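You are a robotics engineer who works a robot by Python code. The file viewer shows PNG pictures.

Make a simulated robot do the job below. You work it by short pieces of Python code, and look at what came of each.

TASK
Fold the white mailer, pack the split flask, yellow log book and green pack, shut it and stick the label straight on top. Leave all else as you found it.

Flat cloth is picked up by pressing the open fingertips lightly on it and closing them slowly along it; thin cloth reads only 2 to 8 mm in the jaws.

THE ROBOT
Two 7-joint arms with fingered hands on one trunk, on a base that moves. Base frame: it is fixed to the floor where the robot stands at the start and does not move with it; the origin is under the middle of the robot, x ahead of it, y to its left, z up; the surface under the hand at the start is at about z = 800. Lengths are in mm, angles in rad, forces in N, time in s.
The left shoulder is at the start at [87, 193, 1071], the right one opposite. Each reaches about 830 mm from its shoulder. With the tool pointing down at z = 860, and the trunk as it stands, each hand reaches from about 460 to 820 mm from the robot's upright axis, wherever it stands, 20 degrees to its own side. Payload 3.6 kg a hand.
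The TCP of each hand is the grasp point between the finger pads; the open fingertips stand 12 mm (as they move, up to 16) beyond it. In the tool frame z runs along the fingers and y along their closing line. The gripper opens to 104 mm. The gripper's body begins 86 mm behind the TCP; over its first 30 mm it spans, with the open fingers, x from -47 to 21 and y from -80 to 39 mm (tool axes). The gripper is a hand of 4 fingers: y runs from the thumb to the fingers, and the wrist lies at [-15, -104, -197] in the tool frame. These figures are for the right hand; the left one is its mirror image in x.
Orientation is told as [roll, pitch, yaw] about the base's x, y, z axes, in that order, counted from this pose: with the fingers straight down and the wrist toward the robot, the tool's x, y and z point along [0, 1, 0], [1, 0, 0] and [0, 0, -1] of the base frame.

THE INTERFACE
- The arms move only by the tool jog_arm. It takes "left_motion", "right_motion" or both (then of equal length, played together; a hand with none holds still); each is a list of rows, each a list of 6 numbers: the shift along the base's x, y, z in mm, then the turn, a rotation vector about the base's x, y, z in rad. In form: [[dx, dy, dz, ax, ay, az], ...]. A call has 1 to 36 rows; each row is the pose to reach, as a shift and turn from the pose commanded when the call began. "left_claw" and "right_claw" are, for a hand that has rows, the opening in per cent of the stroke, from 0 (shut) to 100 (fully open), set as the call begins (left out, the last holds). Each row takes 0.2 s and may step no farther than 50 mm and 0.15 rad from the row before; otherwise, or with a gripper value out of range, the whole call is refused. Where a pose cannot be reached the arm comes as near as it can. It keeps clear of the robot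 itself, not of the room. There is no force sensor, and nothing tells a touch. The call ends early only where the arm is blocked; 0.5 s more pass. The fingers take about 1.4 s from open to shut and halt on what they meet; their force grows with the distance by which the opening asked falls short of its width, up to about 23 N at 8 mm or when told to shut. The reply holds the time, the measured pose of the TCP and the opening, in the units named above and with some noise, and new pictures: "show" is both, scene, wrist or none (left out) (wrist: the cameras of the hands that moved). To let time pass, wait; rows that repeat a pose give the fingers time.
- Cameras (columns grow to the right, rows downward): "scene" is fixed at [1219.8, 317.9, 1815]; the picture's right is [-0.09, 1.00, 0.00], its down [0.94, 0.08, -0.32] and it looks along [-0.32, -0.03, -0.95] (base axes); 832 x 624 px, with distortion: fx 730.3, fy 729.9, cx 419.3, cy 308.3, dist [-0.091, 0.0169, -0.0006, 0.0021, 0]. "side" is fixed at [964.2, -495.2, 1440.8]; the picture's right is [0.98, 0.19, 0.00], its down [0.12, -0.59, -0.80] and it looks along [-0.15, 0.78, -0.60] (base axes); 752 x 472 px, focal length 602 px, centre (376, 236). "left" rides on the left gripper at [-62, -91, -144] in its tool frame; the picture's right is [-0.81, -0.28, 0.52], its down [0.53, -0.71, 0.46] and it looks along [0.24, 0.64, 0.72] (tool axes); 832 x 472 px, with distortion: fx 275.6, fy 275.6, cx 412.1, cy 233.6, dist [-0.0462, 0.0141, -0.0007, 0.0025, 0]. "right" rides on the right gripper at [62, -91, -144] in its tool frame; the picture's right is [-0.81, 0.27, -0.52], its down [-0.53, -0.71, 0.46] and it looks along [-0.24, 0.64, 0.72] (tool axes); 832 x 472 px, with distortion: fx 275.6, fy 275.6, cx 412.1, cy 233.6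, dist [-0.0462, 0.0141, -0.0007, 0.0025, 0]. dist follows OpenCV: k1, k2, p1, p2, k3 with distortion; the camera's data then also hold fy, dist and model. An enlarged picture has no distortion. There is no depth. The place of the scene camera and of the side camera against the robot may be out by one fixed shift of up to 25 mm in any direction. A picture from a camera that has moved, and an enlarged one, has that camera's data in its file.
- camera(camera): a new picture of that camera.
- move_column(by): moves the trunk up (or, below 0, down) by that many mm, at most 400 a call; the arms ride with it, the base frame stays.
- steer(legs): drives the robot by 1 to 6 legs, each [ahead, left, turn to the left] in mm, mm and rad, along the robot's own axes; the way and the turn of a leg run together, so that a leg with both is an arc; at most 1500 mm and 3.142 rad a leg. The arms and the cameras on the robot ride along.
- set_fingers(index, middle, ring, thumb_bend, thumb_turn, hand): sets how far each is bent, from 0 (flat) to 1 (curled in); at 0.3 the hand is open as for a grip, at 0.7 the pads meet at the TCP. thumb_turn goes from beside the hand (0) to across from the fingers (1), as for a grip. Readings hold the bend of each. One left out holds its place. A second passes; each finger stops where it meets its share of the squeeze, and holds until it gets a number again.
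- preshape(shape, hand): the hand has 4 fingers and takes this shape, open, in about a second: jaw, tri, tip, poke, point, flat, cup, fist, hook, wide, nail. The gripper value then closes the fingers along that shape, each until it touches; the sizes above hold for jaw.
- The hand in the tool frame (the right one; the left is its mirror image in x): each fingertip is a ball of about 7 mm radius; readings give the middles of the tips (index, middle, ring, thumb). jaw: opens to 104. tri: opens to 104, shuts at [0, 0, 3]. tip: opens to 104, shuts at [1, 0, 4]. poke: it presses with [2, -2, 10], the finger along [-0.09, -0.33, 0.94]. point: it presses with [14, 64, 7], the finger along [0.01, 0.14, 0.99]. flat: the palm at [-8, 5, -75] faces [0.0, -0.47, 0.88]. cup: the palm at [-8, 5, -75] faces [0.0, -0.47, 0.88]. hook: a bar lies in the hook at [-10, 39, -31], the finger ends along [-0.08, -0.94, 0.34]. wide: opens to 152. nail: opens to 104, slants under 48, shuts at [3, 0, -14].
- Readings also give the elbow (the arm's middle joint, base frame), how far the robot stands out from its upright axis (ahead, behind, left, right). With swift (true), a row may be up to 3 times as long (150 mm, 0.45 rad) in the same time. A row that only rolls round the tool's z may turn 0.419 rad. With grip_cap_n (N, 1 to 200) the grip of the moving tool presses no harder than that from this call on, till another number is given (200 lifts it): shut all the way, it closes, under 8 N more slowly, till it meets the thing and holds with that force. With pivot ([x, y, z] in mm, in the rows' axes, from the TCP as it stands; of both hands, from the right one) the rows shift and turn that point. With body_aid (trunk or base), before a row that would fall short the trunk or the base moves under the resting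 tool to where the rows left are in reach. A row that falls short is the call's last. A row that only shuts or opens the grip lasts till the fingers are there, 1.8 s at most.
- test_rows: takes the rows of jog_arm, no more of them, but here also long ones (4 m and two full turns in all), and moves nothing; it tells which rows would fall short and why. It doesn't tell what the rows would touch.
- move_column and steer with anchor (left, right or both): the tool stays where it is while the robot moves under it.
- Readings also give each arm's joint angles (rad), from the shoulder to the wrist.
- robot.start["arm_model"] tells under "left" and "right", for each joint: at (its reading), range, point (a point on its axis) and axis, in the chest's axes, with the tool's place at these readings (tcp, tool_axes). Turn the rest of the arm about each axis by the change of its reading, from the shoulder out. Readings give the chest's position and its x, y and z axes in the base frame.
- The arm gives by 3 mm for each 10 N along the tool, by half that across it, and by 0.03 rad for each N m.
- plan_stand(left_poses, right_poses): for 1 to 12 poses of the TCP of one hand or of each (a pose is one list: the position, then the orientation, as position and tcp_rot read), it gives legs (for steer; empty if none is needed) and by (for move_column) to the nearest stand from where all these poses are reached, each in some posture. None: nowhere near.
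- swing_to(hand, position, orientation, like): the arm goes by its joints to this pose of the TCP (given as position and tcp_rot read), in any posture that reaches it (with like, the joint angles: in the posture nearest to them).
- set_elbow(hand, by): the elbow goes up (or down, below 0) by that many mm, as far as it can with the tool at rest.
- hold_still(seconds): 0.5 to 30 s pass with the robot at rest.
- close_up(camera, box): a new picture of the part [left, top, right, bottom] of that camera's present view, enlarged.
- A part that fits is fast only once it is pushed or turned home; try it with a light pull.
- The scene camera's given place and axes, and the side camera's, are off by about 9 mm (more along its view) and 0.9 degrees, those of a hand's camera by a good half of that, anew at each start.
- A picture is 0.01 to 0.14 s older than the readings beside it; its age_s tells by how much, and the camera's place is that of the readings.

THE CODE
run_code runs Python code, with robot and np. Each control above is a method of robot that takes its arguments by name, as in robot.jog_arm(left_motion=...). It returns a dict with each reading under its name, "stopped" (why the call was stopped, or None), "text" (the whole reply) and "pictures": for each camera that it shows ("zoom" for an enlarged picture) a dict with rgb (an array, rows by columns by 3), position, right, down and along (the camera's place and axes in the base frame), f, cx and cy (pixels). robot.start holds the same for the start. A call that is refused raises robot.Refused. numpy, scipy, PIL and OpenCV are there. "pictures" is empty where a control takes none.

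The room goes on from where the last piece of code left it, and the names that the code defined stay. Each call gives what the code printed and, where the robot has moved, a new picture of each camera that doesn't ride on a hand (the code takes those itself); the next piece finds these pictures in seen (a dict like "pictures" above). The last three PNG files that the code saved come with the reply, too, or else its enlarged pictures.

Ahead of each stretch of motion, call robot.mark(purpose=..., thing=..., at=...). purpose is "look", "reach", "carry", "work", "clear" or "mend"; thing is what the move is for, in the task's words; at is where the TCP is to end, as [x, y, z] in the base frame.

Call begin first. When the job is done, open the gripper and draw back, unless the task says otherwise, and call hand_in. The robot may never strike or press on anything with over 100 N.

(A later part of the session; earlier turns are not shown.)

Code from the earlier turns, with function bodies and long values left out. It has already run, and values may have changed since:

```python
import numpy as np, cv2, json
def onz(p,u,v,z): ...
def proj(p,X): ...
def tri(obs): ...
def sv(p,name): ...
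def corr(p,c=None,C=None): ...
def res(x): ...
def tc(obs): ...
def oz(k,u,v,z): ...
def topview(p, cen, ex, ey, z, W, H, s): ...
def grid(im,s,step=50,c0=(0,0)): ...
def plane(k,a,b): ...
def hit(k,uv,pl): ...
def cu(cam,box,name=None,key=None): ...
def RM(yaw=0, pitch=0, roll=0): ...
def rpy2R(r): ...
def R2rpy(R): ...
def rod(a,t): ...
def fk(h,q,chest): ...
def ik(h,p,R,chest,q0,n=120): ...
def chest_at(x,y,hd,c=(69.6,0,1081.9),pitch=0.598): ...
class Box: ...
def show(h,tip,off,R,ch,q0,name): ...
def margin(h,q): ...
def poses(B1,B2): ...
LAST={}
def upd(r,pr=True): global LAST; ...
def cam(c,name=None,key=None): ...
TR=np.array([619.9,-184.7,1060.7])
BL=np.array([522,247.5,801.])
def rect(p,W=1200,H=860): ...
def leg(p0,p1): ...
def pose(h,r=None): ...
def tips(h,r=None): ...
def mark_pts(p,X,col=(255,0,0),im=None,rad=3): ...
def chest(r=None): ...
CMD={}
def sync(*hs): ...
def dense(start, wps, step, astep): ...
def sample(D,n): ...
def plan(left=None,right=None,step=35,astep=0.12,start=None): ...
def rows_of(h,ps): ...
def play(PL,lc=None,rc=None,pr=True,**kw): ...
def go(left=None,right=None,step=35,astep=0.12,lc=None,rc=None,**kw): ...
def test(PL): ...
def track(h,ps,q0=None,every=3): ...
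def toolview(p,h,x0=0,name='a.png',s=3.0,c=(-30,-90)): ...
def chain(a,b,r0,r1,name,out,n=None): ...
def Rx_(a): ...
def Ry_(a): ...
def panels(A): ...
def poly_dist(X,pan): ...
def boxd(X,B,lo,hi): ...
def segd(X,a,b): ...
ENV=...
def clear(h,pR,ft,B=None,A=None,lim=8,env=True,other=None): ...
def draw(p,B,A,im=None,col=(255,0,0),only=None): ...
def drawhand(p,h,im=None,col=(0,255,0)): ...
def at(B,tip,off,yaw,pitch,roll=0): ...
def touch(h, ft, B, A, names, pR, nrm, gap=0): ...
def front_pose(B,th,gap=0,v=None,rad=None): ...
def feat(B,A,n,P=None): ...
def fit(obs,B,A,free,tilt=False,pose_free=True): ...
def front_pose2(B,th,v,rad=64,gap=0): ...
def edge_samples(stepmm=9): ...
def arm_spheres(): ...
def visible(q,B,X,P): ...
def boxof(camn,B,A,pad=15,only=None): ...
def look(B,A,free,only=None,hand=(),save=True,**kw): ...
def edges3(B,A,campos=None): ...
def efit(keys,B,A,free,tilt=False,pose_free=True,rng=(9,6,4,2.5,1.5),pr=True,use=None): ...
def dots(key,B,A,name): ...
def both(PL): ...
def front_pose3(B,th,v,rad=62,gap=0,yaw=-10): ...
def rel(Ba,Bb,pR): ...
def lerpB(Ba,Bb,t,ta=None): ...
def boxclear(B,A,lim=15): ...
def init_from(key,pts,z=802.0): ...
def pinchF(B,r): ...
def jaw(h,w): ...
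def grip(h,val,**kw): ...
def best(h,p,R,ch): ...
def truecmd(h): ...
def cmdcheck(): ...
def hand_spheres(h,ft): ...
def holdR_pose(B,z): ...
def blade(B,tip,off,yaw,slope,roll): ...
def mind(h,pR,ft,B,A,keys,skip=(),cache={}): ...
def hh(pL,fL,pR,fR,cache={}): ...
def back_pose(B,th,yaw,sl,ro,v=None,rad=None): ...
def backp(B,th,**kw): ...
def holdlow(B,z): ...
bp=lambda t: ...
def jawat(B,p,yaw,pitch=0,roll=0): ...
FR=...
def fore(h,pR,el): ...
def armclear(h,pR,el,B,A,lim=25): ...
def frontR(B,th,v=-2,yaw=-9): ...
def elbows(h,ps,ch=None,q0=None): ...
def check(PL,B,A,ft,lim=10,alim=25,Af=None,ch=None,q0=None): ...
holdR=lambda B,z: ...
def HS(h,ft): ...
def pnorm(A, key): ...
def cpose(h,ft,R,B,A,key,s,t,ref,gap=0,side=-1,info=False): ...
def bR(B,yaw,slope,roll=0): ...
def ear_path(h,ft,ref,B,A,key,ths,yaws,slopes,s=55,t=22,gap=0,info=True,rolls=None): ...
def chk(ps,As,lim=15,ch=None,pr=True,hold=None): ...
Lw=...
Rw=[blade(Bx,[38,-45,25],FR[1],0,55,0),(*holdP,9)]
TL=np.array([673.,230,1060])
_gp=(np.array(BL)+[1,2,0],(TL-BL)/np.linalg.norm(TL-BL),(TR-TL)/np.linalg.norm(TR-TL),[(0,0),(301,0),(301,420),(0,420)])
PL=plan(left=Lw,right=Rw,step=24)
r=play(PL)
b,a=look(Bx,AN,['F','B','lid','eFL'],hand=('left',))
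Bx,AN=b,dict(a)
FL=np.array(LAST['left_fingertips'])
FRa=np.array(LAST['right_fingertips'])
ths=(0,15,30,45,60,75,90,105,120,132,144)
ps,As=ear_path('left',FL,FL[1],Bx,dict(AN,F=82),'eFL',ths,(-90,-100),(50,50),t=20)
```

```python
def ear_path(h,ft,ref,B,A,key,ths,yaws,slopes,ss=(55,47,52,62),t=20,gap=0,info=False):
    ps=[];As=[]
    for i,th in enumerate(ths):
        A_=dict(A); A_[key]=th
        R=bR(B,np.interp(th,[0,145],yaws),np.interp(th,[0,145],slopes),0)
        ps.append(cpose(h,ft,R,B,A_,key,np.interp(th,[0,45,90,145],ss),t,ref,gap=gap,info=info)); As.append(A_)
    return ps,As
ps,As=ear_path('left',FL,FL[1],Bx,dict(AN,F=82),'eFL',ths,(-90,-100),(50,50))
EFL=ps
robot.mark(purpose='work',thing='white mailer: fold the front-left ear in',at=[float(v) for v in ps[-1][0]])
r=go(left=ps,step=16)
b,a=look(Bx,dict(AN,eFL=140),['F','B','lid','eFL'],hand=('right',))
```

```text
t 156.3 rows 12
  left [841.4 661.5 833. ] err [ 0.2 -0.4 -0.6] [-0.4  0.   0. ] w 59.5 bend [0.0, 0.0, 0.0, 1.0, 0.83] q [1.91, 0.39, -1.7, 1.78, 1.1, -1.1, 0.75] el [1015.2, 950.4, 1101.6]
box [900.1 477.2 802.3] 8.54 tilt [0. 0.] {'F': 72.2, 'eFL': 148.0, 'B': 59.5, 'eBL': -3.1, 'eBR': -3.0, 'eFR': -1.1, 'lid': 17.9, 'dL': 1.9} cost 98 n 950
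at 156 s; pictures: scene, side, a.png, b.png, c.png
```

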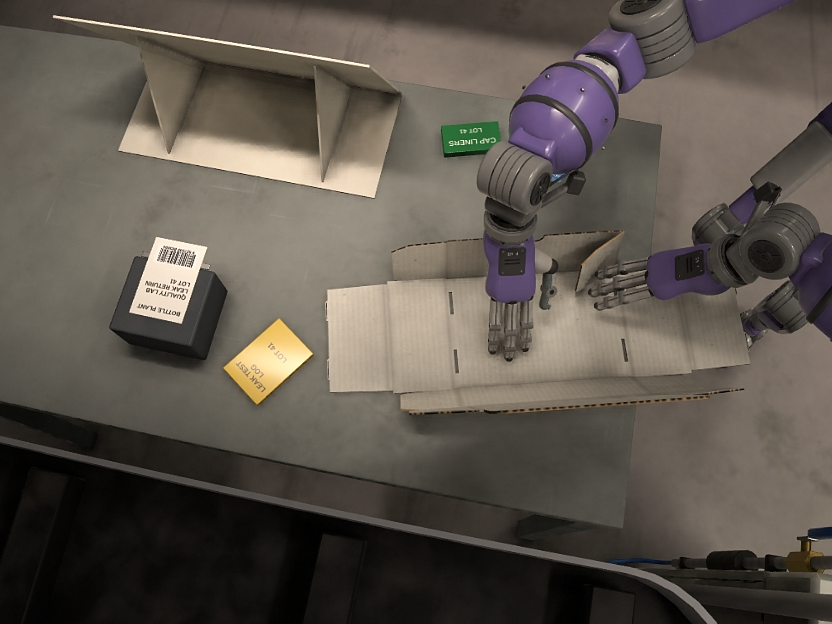

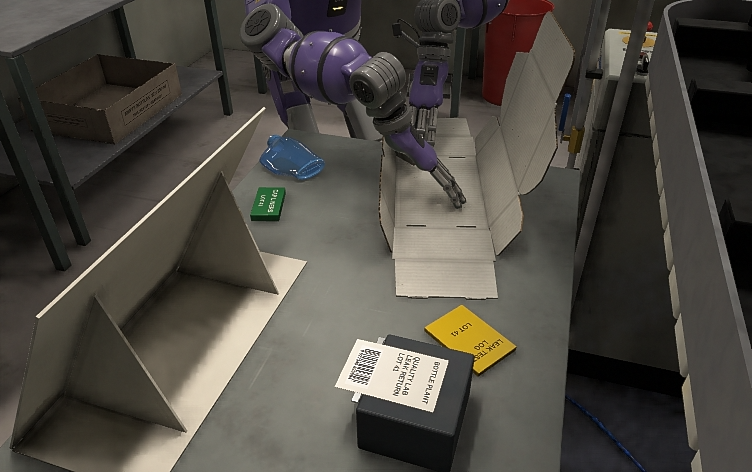

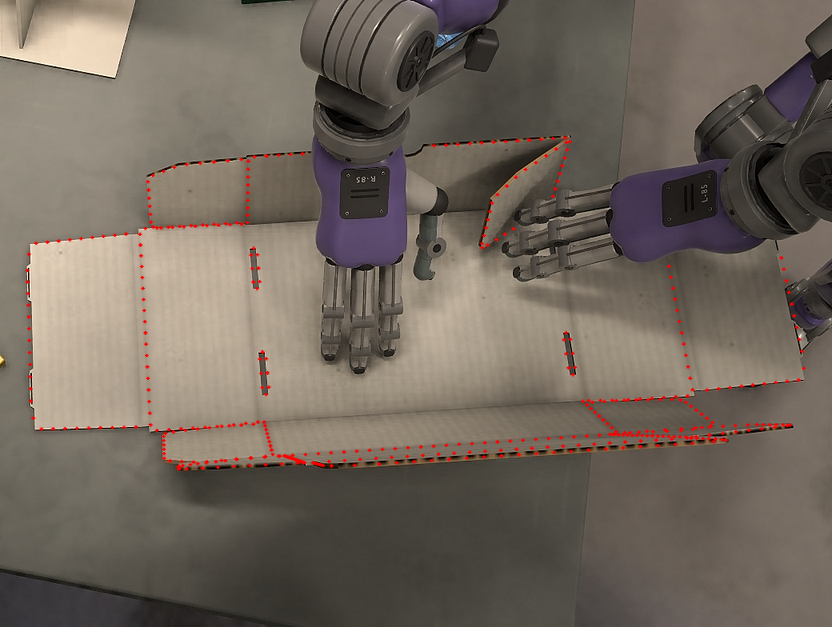

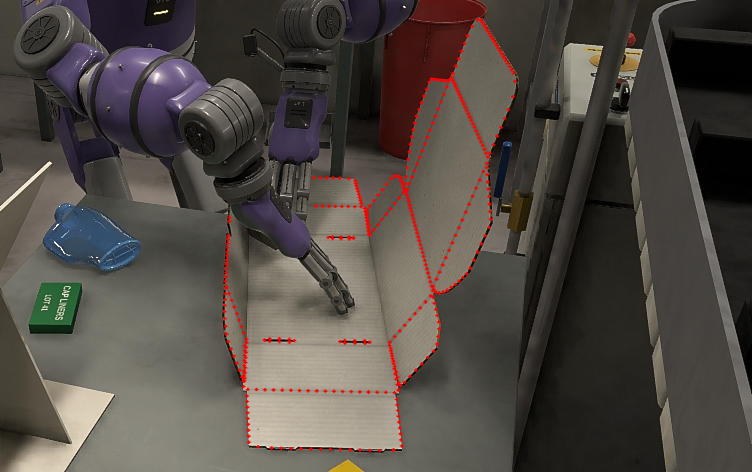

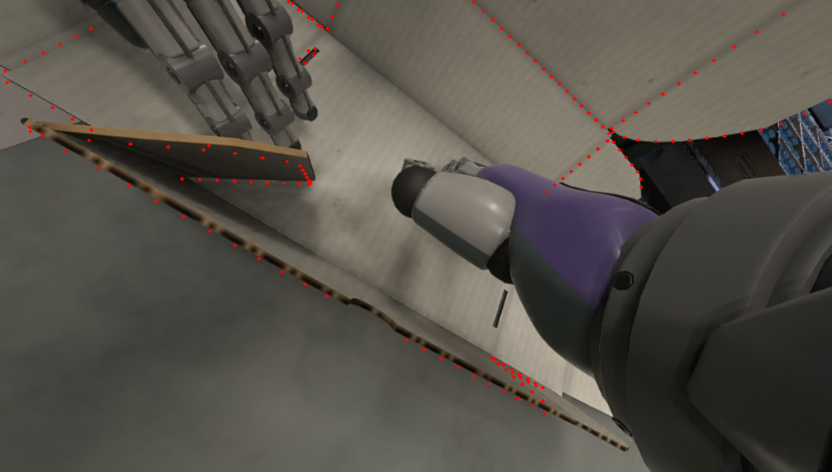

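```python
Bx,AN=b,dict(a)
back=[(*p,11) for p in EFL[-2:4:-1]]
A1=dict(AN,eFL=90,F=72)
pw=cpose('left',FL,bR(Bx,-85,45),Bx,A1,'F',50,98,FL[1],gap=7,info=True)
way=[blade(Bx,[-60,158,32],FL[1],-92,48,0),blade(Bx,[-115,156,40],FL[1],-88,46,0),blade(Bx,[-142,130,40],FL[1],-86,45,0),pw]
PL=plan(left=back+way,step=28); n=len(PL['left'])
PLw=plan(left=way,step=15,start={'left':back[-1][:2]}); EL=check(PLw,Bx,A1,{'left':FL,'right':FRa},lim=12); test(PL)
robot.mark(purpose='reach',thing='white mailer: front wall',at=[float(v) for v in pw[0]])
r=play(PL)
b,a=look(Bx,A1,['F','B','lid','eFL'],hand=('right',))
```

```text
F 72 x 41 ring2 s,t 67.0 127.0 ref [-135.7   98.    33.3]
9 L F:ring3 12; eFL:ring3 12  
10 L F:ring2 7; eFL:ring2 7  
every row is in reach
left fingertips at the last pose, as now bent (base frame): [[726.0, 554.0, 844.0], [751.0, 553.0, 835.0], [771.0, 566.0, 840.0], [717.0, 629.0, 842.0]]
t 159.2 rows 12
  left [716.4 657.1 830.7] err [ 0.7  1.1 -1.6] [0.3 0.  0.2] w 57.5 bend [0.0, 0.0, 0.0, 1.0, 0.83] q [1.82, 0.11, -1.7, 1.89, 0.8, -1.39, 1.38] el [951.1, 890.2, 1072.0]
box [900.5 477.4 802.3] 8.86 tilt [0. 0.] {'F': 72.1, 'eFL': 95.9, 'B': 59.5, 'eBL': -3.1, 'eBR': -3.0, 'eFR': -1.1, 'lid': 18.8, 'dL': 1.9} cost 101 n 1025
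at 159 s; pictures: scene, side, a.png, b.png, c.png
```

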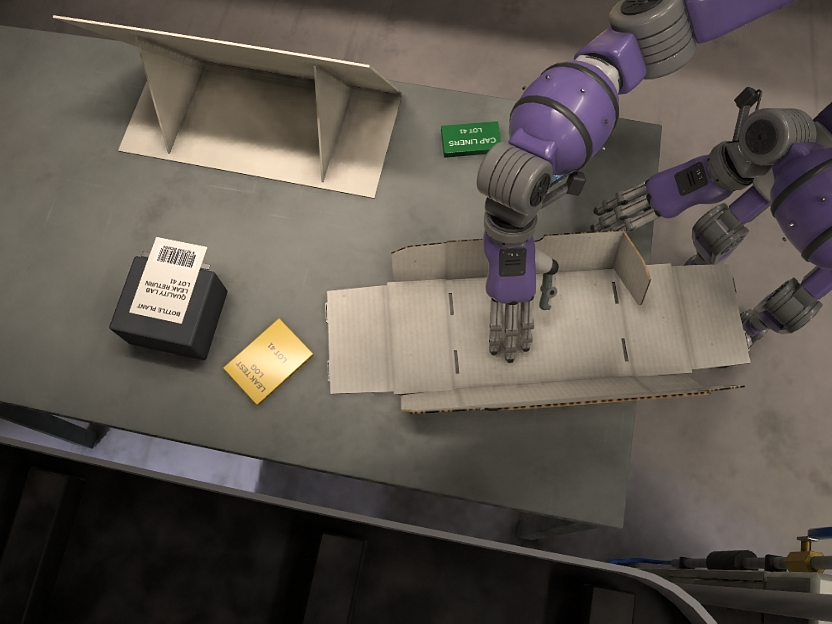

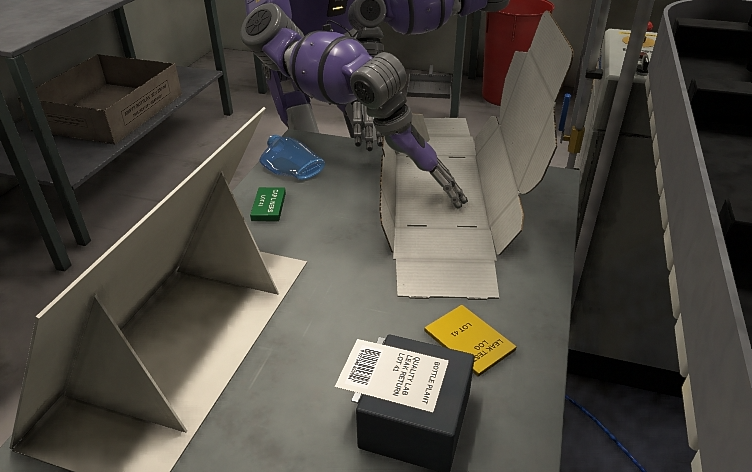

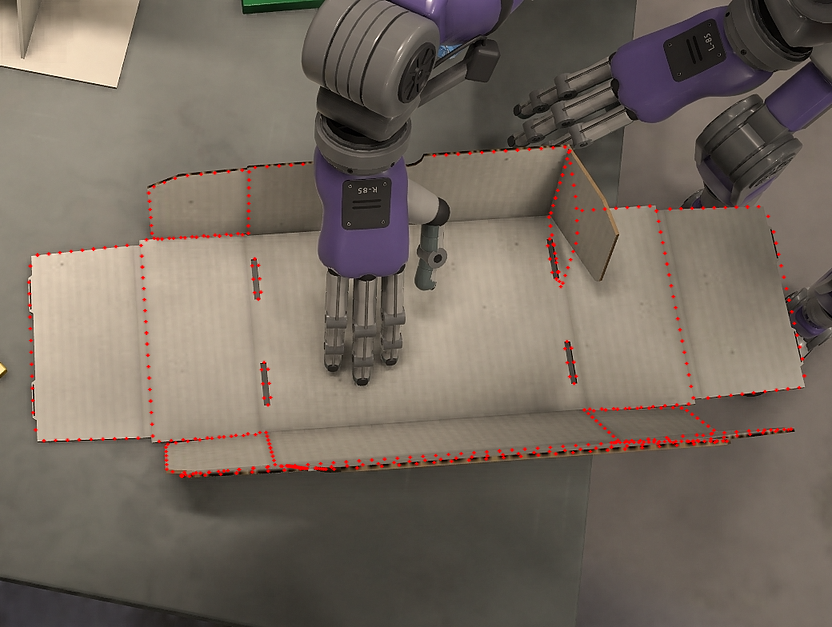

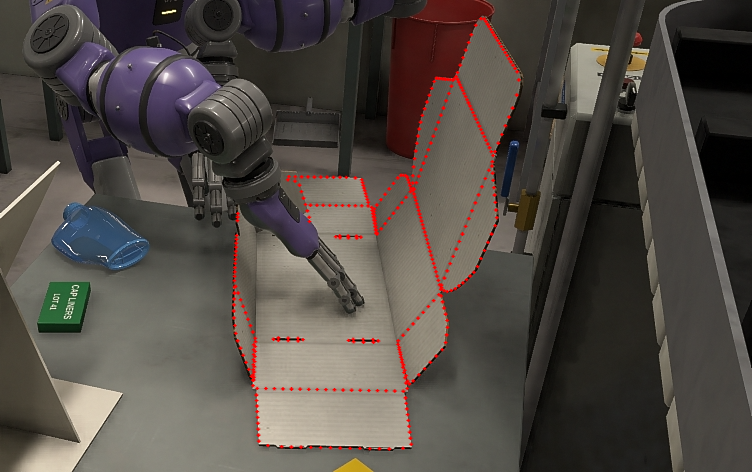

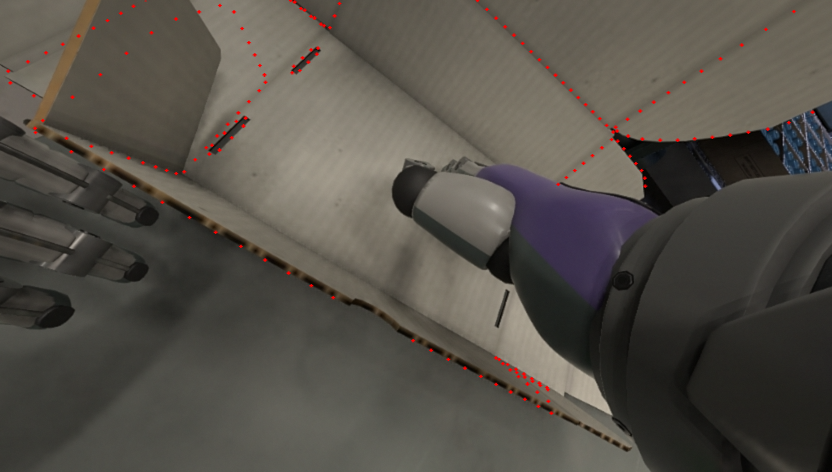

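```python
b,a=efit(['A','B','right'],b,dict(a,eFL=62),['F','B','lid','eFL']); dots('A',b,a,'a.png'); dots('right',b,a,'c.png')
```

```text
box [900.5 477.3 802.3] 8.86 tilt [0. 0.] {'F': 72.1, 'eFL': 71.9, 'B': 59.5, 'eBL': -3.1, 'eBR': -3.0, 'eFR': -1.1, 'lid': 18.9, 'dL': 1.9} cost 104 n 1012
at 159 s; pictures: a.png, c.png
```

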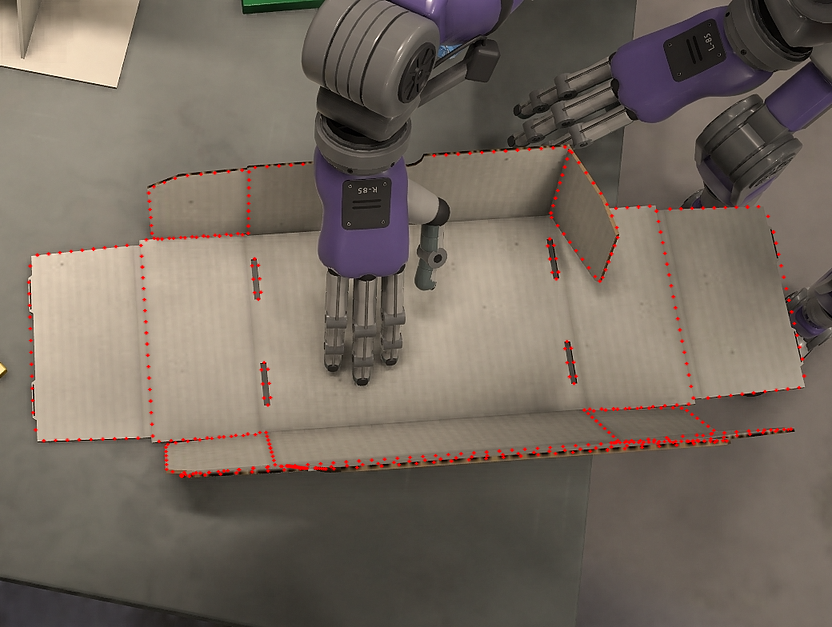

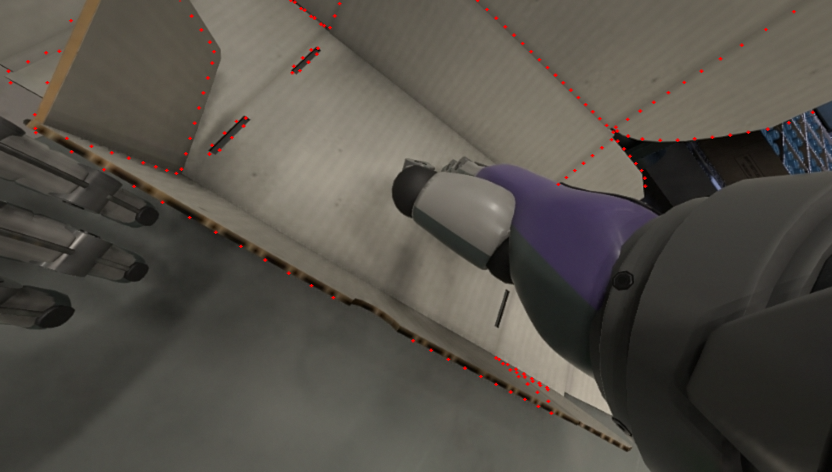

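```python
Bx,AN=b,dict(a)
def ear_pose(h,ft,ref,B,A,key,th,yaw,slope,s,t=20,gap=0,info=False,roll=0):
    A_=dict(A); A_[key]=th
    return cpose(h,ft,bR(B,yaw,slope,roll),B,A_,key,s,t,ref,gap=gap,info=info),A_
ps=[];As=[]
for th,yaw,s_,F_ in ((75,-93,52,72),(95,-96,54,72),(115,-100,56,72),(135,-105,60,72),(152,-110,64,71),(163,-114,66,70),(172,-117,68,69)):
    p,A_=ear_pose('left',FL,FL[1],Bx,dict(AN,F=F_),'eFL',th,yaw,50,s_,t=17,info=True); ps.append(p); As.append(A_)
EL=check({'left':ps},Bx,AN,{'left':FL,'right':FRa},Af=lambda i:As[i],lim=12); print([round(hh(p,FL,pose('right'),FRa)) for p in ps]); print(EL['left'][-1])
way=[blade(Bx,[-140,140,40],FL[1],-86,46,0),blade(Bx,[-110,166,40],FL[1],-88,47,0),blade(Bx,[-62,168,34],FL[1],-91,49,0)]
EL=check(plan(left=way+ps[:1],step=15),Bx,AN,{'left':FL,'right':FRa},lim=12); test(plan(left=way+ps))
```

```text
eFL 75 x 9 middle_tip s,t 52.0 17.0 ref [-40.6 144.2  29.5]
    eFL 95 x 9 middle_tip s,t 54.0 17.0 ref [-34.4 126.3  31.5]
    eFL 115 x 9 middle_tip s,t 56.0 17.0 ref [-34.6 106.5  31.5]
    eFL 135 x 10 index_tip s,t 39.0 29.0 ref [-39.   87.4  30. ]
    eFL 152 x 14 index_tip s,t 44.0 29.0 ref [-46.1  72.7  28.5]
    eFL 163 x 17 index_tip s,t 47.0 28.0 ref [-53.8  64.2  26.5]
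    eFL 172 x 18 index_tip s,t 49.0 28.0 ref [-61.3  57.7  24.3]
0 L eFL:middle_tip -0  
1 L eFL:middle_tip 0  
2 L eFL:middle_tip -0  
3 L eFL:index_tip 0  
4 L eFL:index_tip -0  
5 L eFL:index_tip 0  
6 L F:index_tip 7; eFL:index_tip -0  
[121, 103, 84, 68, 53, 45, 40]
(array([1002.5,  936.9, 1097.4]), array([ 1.9,  0.3, -1.7,  1.6,  1.3, -1. ,  0.2]), np.float64(0.00045554357525664894))
0 L F:ring3 11; eFL:ring3 11  
10 L eFL:ring_tip 8  
11 L eFL:ring_tip -4  
every row is in reach
left fingertips at the last pose, as now bent (base frame): [[811.0, 539.0, 833.0], [831.0, 524.0, 826.0], [854.0, 524.0, 832.0], [841.0, 605.0, 840.0]]
at 159 s; pictures: scene, side
```

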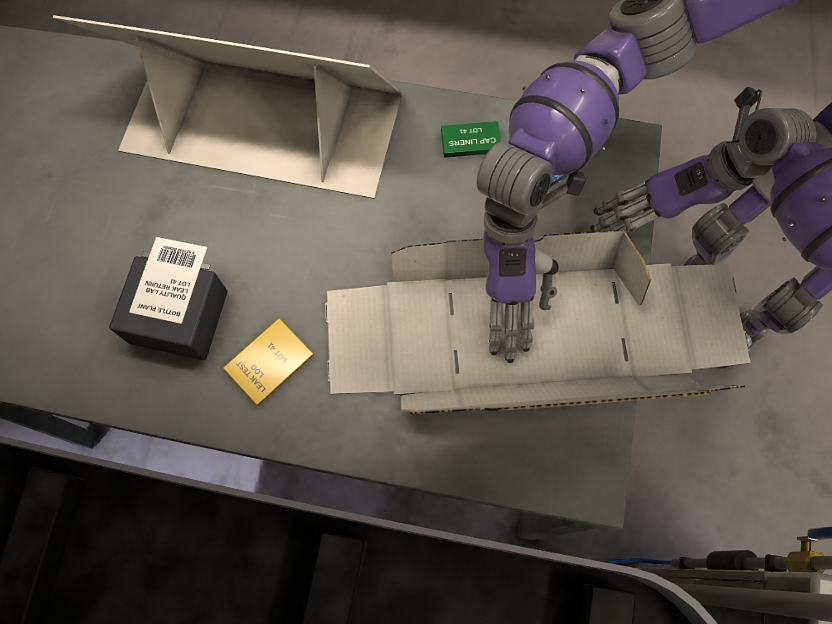

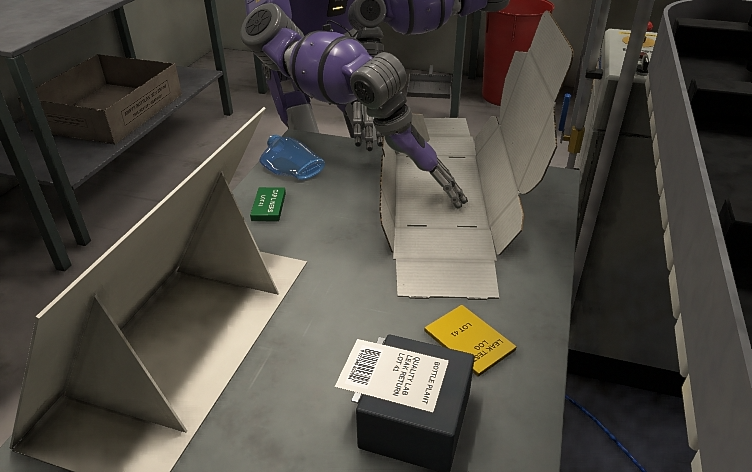

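```python
EFL=ps
robot.mark(purpose='work',thing='white mailer: crease the front-left ear further',at=[float(v) for v in ps[-1][0]])
r=go(left=way+[(*p,16) for p in ps],step=30)
b,a=look(Bx,dict(AN,eFL=168,F=69),['F','B','lid','eFL'],hand=('right',))
```

```text
t 162.5 rows 14
  left [854.2 630.2 832.4] err [-0.2 -0.2 -0.3] [-0.2 -0.1 -0.2] w 59.2 bend [0.0, 0.0, 0.0, 1.0, 0.83] q [1.92, 0.33, -1.69, 1.56, 1.32, -1.0, 0.24] el [1002.5, 935.6, 1102.0]
box [897.1 475.5 802.3] 9.95 tilt [0. 0.] {'F': 70.4, 'eFL': 170.2, 'B': 59.8, 'eBL': -3.1, 'eBR': -3.0, 'eFR': -1.1, 'lid': 18.8, 'dL': 1.9} cost 96 n 960
at 163 s; pictures: scene, side, a.png, b.png, c.png
```

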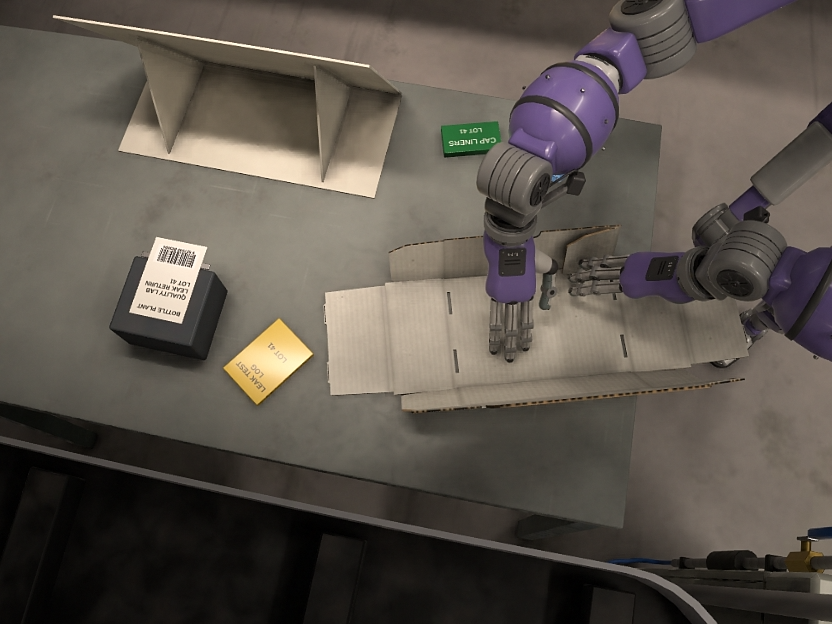

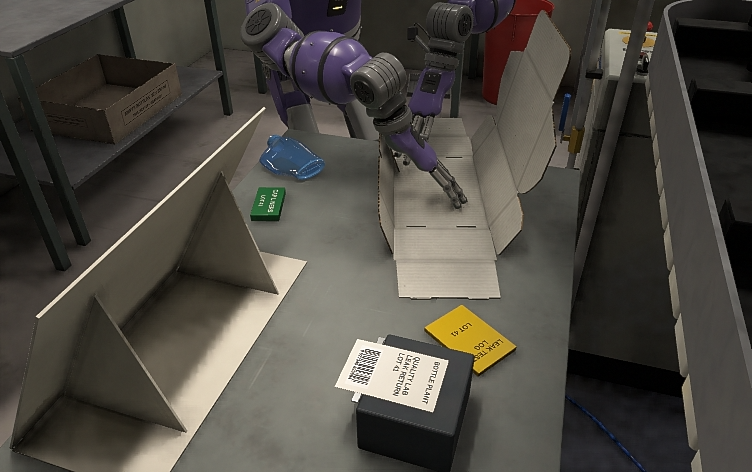

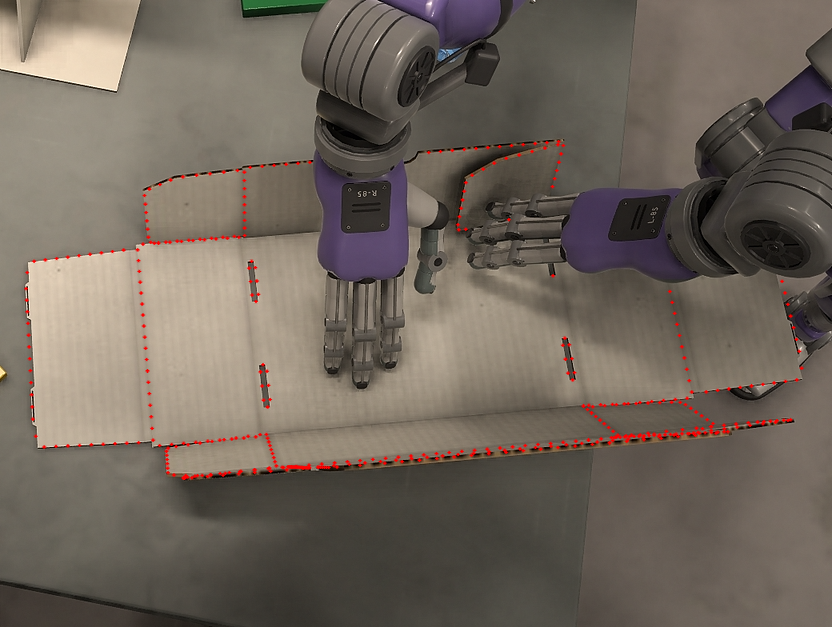

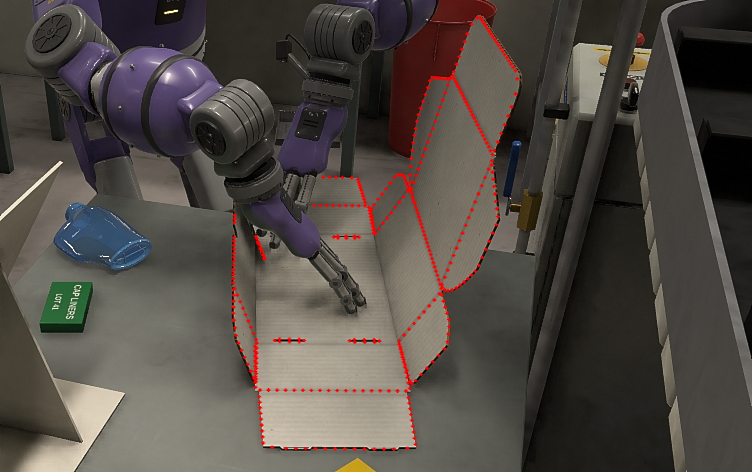

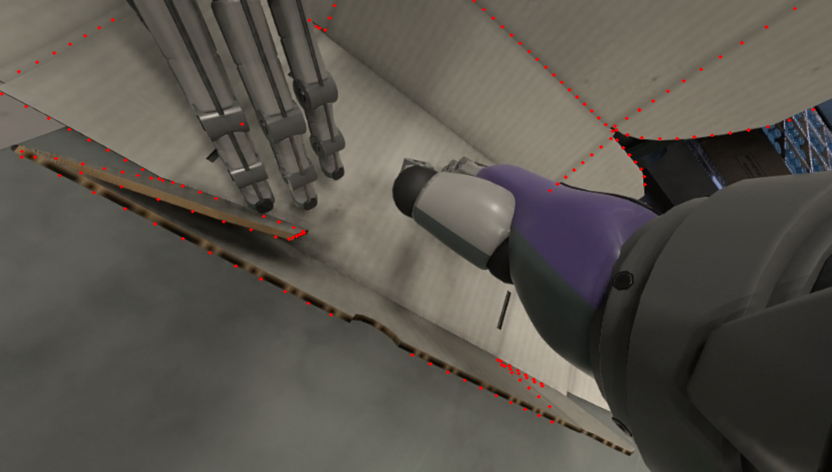

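```python
Bx,AN=b,dict(a)
back=[(*ear_pose('left',FL,FL[1],Bx,dict(AN,F=70.5),'eFL',th,yaw,50,s_,t=17)[0],12) for th,yaw,s_ in ((155,-111,64),(135,-105,60),(115,-100,56),(95,-96,54),(75,-93,52))]
A1=dict(AN,eFL=85,F=71)
pw=cpose('left',FL,bR(Bx,-85,45),Bx,A1,'F',50,98,FL[1],gap=7,info=True)
way=[blade(Bx,[-62,162,34],FL[1],-91,48,0),blade(Bx,[-115,160,40],FL[1],-88,46,0),blade(Bx,[-143,132,40],FL[1],-86,45,0),pw]
holdP=(CMD['right'][0]+[0,0,-5],CMD['right'][1])
PL=plan(left=back+way,step=30); n=len(PL['left']); PL['right']=[(CMD['right'][0]+[0,0,-2.5],holdP[1])]+[holdP]*(n-1)
robot.mark(purpose='reach',thing='white mailer: front wall',at=[float(v) for v in pw[0]])
r=play(PL); print(r['right_fingertips'])
b,a=look(Bx,A1,['F','B','lid','eFL'],hand=('right',))
```

```text
F 71 x 42 ring2 s,t 66.0 127.0 ref [-136.6   98.    32.2]
t 165.8 rows 14
  left [706.2 649.5 830.5] err [-1.3 -0.1 -0.7] [-0.1 -0.  -0.2] w 57.2 bend [0.0, 0.0, 0.0, 1.0, 0.83] q [1.82, 0.07, -1.72, 1.86, 0.79, -1.4, 1.41] el [944.2, 881.8, 1072.6]
  right [837.  432.8 813.4] err [ 5.6 -1.1  5.2] [ 0.2 -2.3 -0.2] w 51.8 bend [0.0, 0.0, 0.0, 0.99, 0.06] q [1.58, 0.4, -0.83, 0.88, 1.12, -1.37, -0.72] el [564.4, 584.6, 1031.2]
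[[12.1, 98.5, -27.3], [-10.8, 111.2, -27.5], [-33.3, 98.7, -23.7], [39.9, 42.4, -47.5]]
box [896.9 475.1 802.3] 10.08 tilt [0. 0.] {'F': 69.4, 'eFL': 84.7, 'B': 60.7, 'eBL': -3.1, 'eBR': -3.0, 'eFR': -1.1, 'lid': 17.8, 'dL': 1.9} cost 93 n 1012
at 166 s; pictures: scene, side, a.png, b.png, c.png
```

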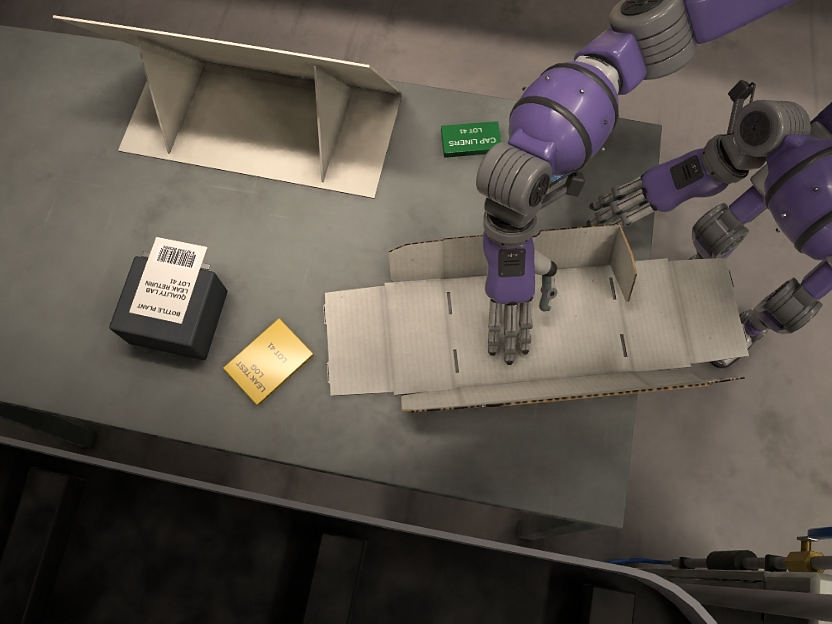

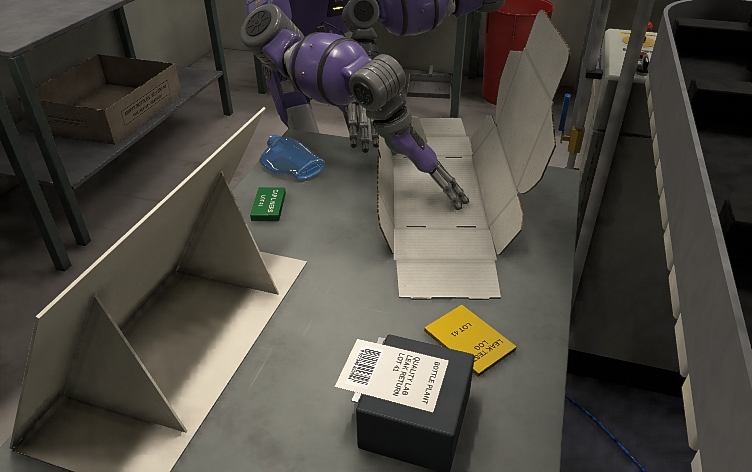

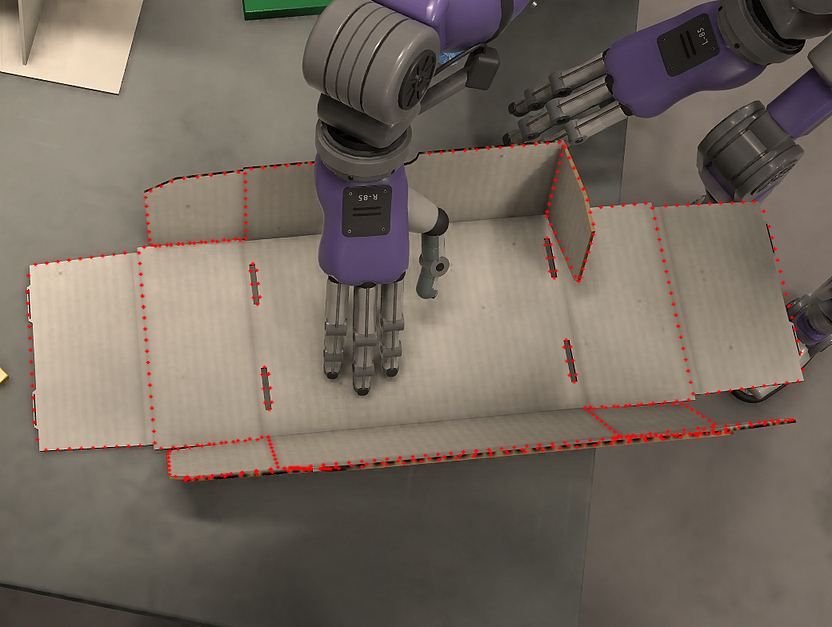

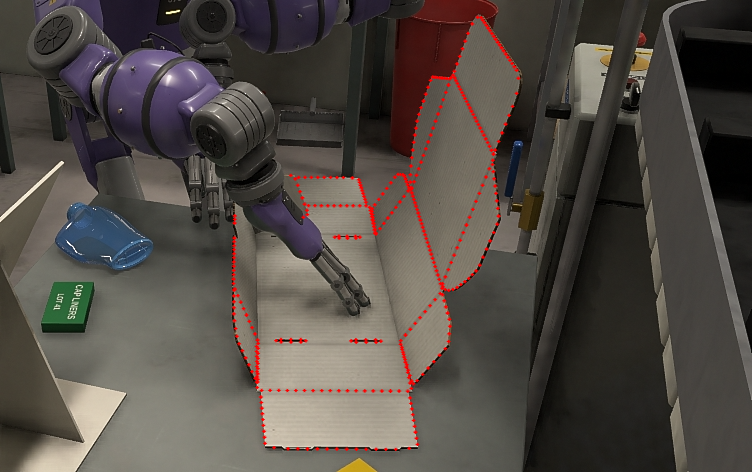

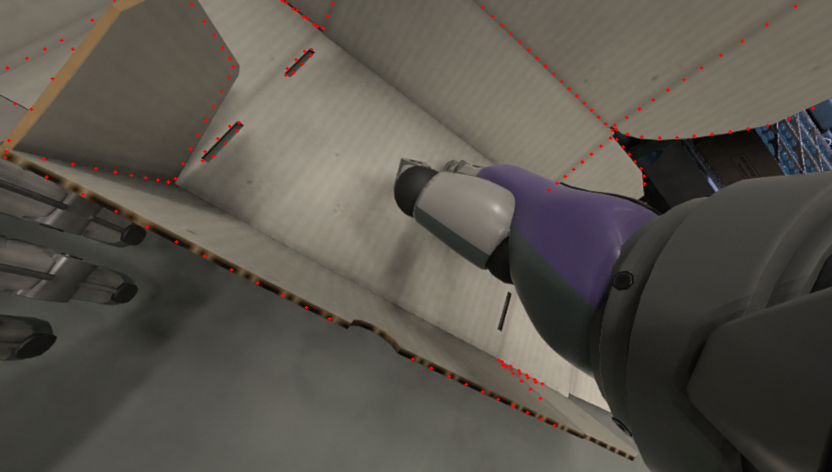

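```python
Bx,AN=b,dict(a); FRa=np.array(LAST['right_fingertips'])
for F_ in (80,85,90): print(F_,clear('right',pose('right'),FRa,Bx,dict(AN,F=F_),lim=15,env=False))
PW=[cpose('left',FL,bR(Bx,-85,45),Bx,dict(AN,F=F_),'F',50,98,FL[1],info=True) for F_ in (70,78,84,89)]
A2=dict(AN,F=81)
ps=[];As=[]
for th,yaw,sl,s_,t_,B_ in ((0,-100,42,55,34,61),(20,-99,43,50,28,62),(45,-97,45,47,22,63),(70,-94,47,49,18,63),(95,-90,50,54,16,62),(115,-86,50,56,16,60),(135,-82,50,60,16,58),(152,-78,50,64,16,56),(163,-75,50,66,17,55),(173,-73,50,68,18,54)):
    p,A_=ear_pose('left',FL,FL[1],Bx,dict(A2,B=B_),'eBL',th,yaw,sl,s_,t=t_,info=True); ps.append(p); As.append(A_)
EL=check({'left':ps},Bx,AN,{'left':FL,'right':FRa},Af=lambda i:As[i],lim=14); print([round(hh(p,FL,pose('right'),FRa)) for p in ps]); print(np.array([e[0] for e in EL['left']]))
```

```text
80 base:middle_tip -2
85 base:middle_tip -2; F:thumb1 12
90 base:middle_tip -2; F:thumb1 7
    F 70 x 34 ring2 s,t 66.0 127.0 ref [-130.5   98.    33.7]
    F 78 x 32 ring2 s,t 63.0 121.0 ref [-122.9   98.    40.7]
    F 84 x 31 ring2 s,t 66.0 121.0 ref [-116.8   98.    45. ]
    F 89 x 29 ring_tip s,t 55.0 108.0 ref [-111.3   98.    48. ]
    eBL 0 x 34 index2 s,t 78.0 41.0 ref [126.9 177.5  11.9]
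    eBL 20 x 25 index2 s,t 80.0 35.0 ref [ 99.4 177.9  20.4]
    eBL 45 x 15 index_tip s,t 69.0 18.0 ref [ 71.  166.5  28.3]
    eBL 70 x 9 middle_tip s,t 49.0 18.0 ref [ 50.7 147.2  34.1]
    eBL 95 x 9 middle_tip s,t 54.0 16.0 ref [ 40.4 126.3  38.2]
    eBL 115 x 9 middle_tip s,t 56.0 16.0 ref [ 41.9 106.5  39.5]
    eBL 135 x 11 ring_tip s,t 43.0 32.0 ref [46.8 88.  38.7]
    eBL 152 x 14 ring_tip s,t 48.0 32.0 ref [54.5 72.7 35.6]
    eBL 163 x 16 ring_tip s,t 50.0 33.0 ref [62.2 64.1 32.4]
    eBL 173 x 18 ring_tip s,t 53.0 34.0 ref [70.3 57.2 28.5]
0 L eBL:index2 0  
1 L eBL:index2 0  
2 L eBL:index_tip -0  
3 L eBL:middle_tip 0  
4 L eBL:middle_tip -0  
5 L eBL:middle_tip -0  
6 L eBL:ring_tip -0  
7 L eBL:ring_tip -0  
8 L eBL:ring_tip 0  
9 L B:ring_tip 6; eBL:ring_tip -0  
[205, 190, 165, 139, 115, 96, 78, 67, 63, 64]
[[1057.9 1127.9 1109.4]
 [1058.4 1114.7 1109.9]
 [1057.3 1082.  1111.3]
 [1051.6 1043.6 1113.9]
 [1041.6 1006.2 1120. ]
 [1033.7  986.4 1119.8]
 [1025.6  969.4 1118.6]
 [1018.   956.1 1116.2]
 [1013.3  948.8 1114. ]
 [1010.2  944.3 1111.7]]
at 166 s; pictures: none, as the robot has not moved
```

```python
p0=ear_pose('left',FL,FL[1],Bx,A2,'eBL',-3,-100,42,55,t=36,gap=8)[0]
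way=[blade(Bx,[-128,150,50],FL[1],-86,45,0),blade(Bx,[-60,190,55],FL[1],-90,44,0),blade(Bx,[70,228,40],FL[1],-97,42,0),blade(Bx,[135,222,20],FL[1],-100,42,0),p0]
EL=check(plan(left=way,step=15,start={'left':PW[0]}),Bx,A2,{'left':FL,'right':FRa},lim=12)
EL=check({'left':ps[-5:]},Bx,AN,{'left':FL,'right':FRa},Af=lambda i:dict(As[-5:][i],B=62,eBL=175),lim=20,alim=35)
PL=plan(left=[(*p,7) for p in PW]+[(*PW[2],5),(*PW[1],5),(*PW[0],8)]+way,step=38); test(PL)
robot.mark(purpose='work',thing='white mailer: stand the front wall up, then to the back-left ear',at=[float(v) for v in p0[0]])
r=play(PL)
b,a=look(Bx,A2,['F','B','lid','eFL','eBL'],hand=('right',))
```

```text
0 L F:ring3 12; eFL:ring3 12  
26 L eBL:index3 11  
27 L eBL:index2 8  
2 L B:ring_tip 18; eBL:ring_tip 14  
3 L B:ring_tip 10; eBL:ring_tip 6  
4 L B:ring_tip 2; eBL:ring_tip -3  
every row is in reach
left fingertips at the last pose, as now bent (base frame): [[980.0, 681.0, 814.0], [1003.0, 671.0, 809.0], [1025.0, 679.0, 814.0], [988.0, 752.0, 811.0]]
t 170.3 rows 20
  left [994.3 779.2 801. ] err [ 1.3 -0.   0.9] [-0.  -0.1  0. ] w 57.2 bend [0.0, 0.0, 0.0, 1.0, 0.83] q [1.98, 0.96, -1.94, 1.94, 1.09, -0.67, 0.46] el [1059.5, 1124.2, 1125.2]
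box [896.6 475.4 802.3] 10.02 tilt [0. 0.] {'F': 81.4, 'eFL': 86.7, 'B': 60.5, 'eBL': -2.8, 'eBR': -3.0, 'eFR': -1.1, 'lid': 18.0, 'dL': 1.9} cost 95 n 1022
at 170 s; pictures: scene, side, a.png, b.png, c.png
```

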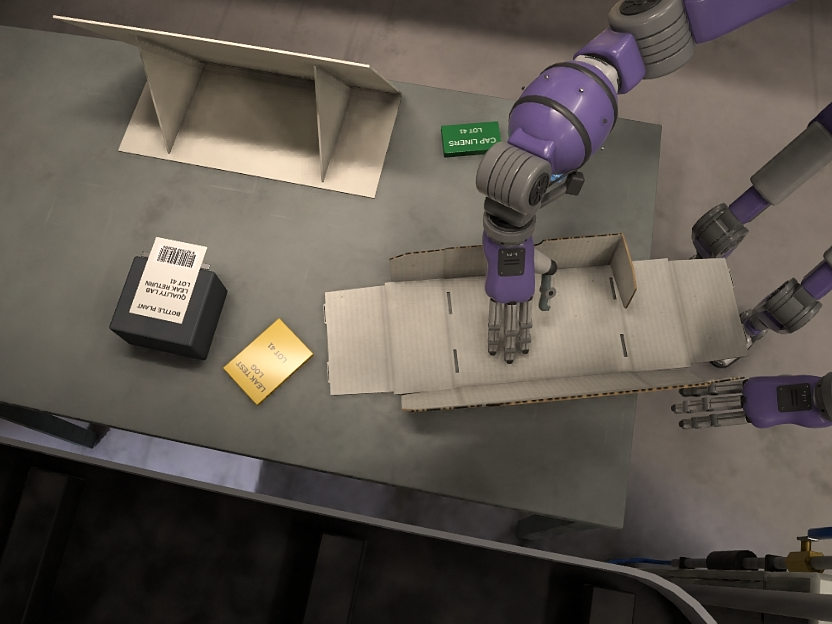

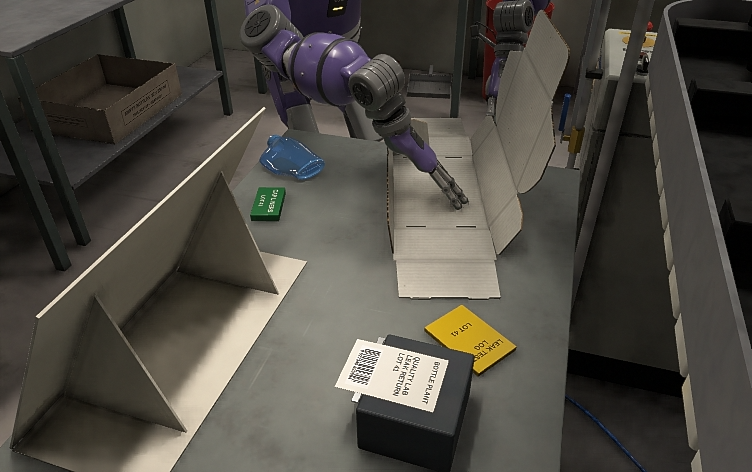

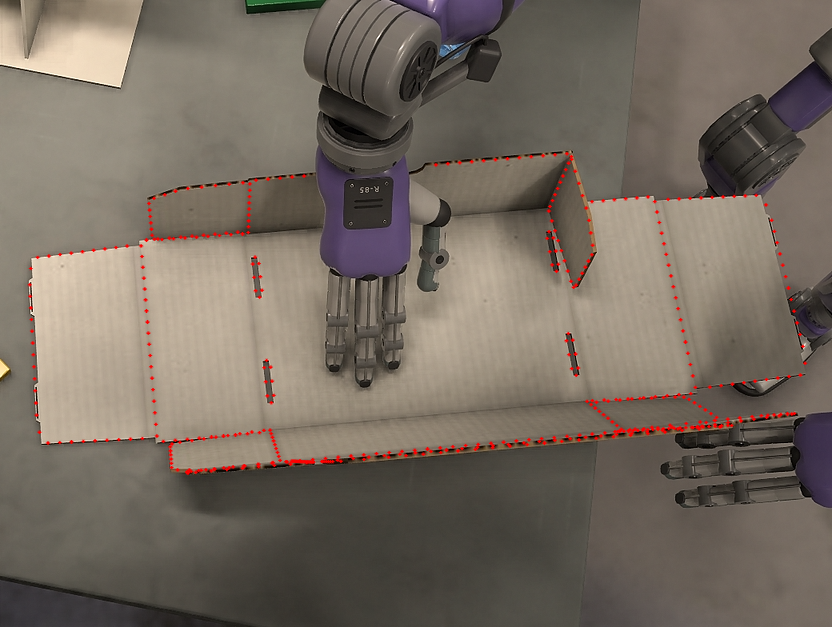

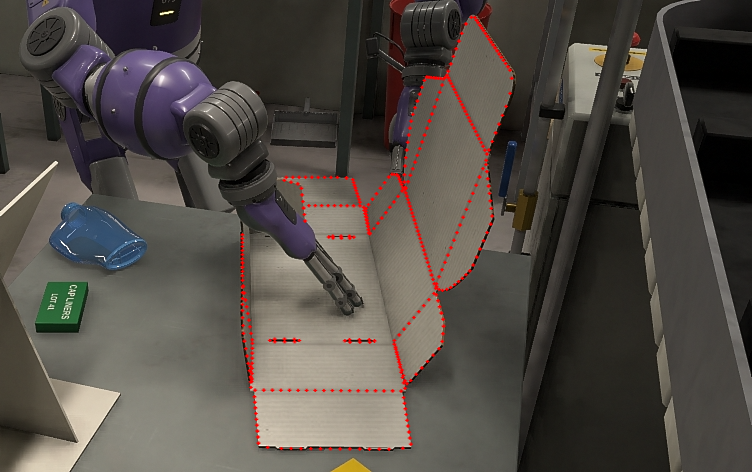

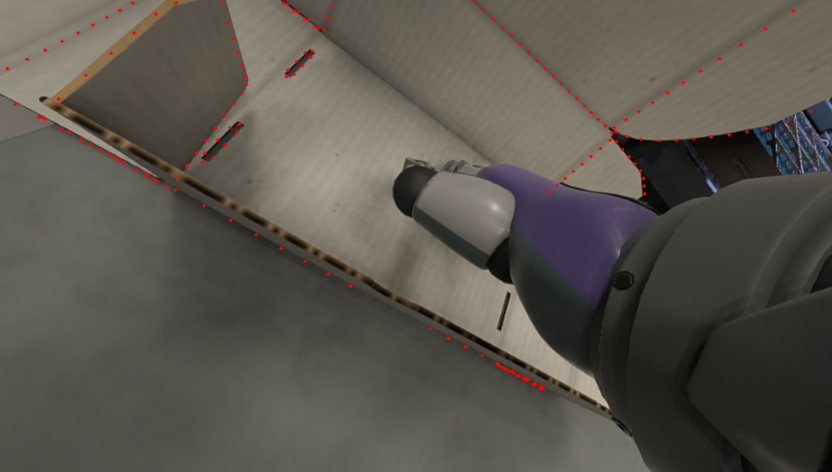

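```python
Bx,AN=b,dict(a)
SCH=((0,-100,42,55,35,61),(20,-99,43,50,29,62),(45,-97,45,47,22,63),(70,-94,47,49,18,63),(95,-90,50,54,16,62),(115,-86,50,56,16,61),(135,-82,50,60,16,60),(152,-78,50,64,16,60),(163,-75,50,66,17,59.5),(173,-73,50,68,18,59))
ps=[ear_pose('left',FL,FL[1],Bx,dict(AN,B=B_),'eBL',th,yaw,sl,s_,t=t_)[0] for th,yaw,sl,s_,t_,B_ in SCH]
robot.mark(purpose='work',thing='white mailer: fold the back-left ear in',at=[float(v) for v in ps[-1][0]])
r=go(left=ps,step=16)
b,a=look(Bx,dict(AN,eBL=170),['F','B','lid','eFL','eBL'],hand=('right',))
```

```text
t 173.8 rows 15
  left [892.5 632.8 836.1] err [-1.3 -1.5 -0.4] [-0.1  0.1 -0.3] w 57.5 bend [0.0, 0.0, 0.01, 1.0, 0.83] q [1.97, 0.35, -1.76, 1.63, 1.08, -1.16, 1.15] el [1009.7, 940.2, 1120.5]
box [896.6 475.3 802.3] 10.04 tilt [0. 0.] {'F': 81.5, 'eFL': 86.1, 'B': 53.5, 'eBL': 172.2, 'eBR': -3.0, 'eFR': -1.1, 'lid': 26.3, 'dL': 1.9} cost 75 n 958
at 174 s; pictures: scene, side, a.png, b.png, c.png
```

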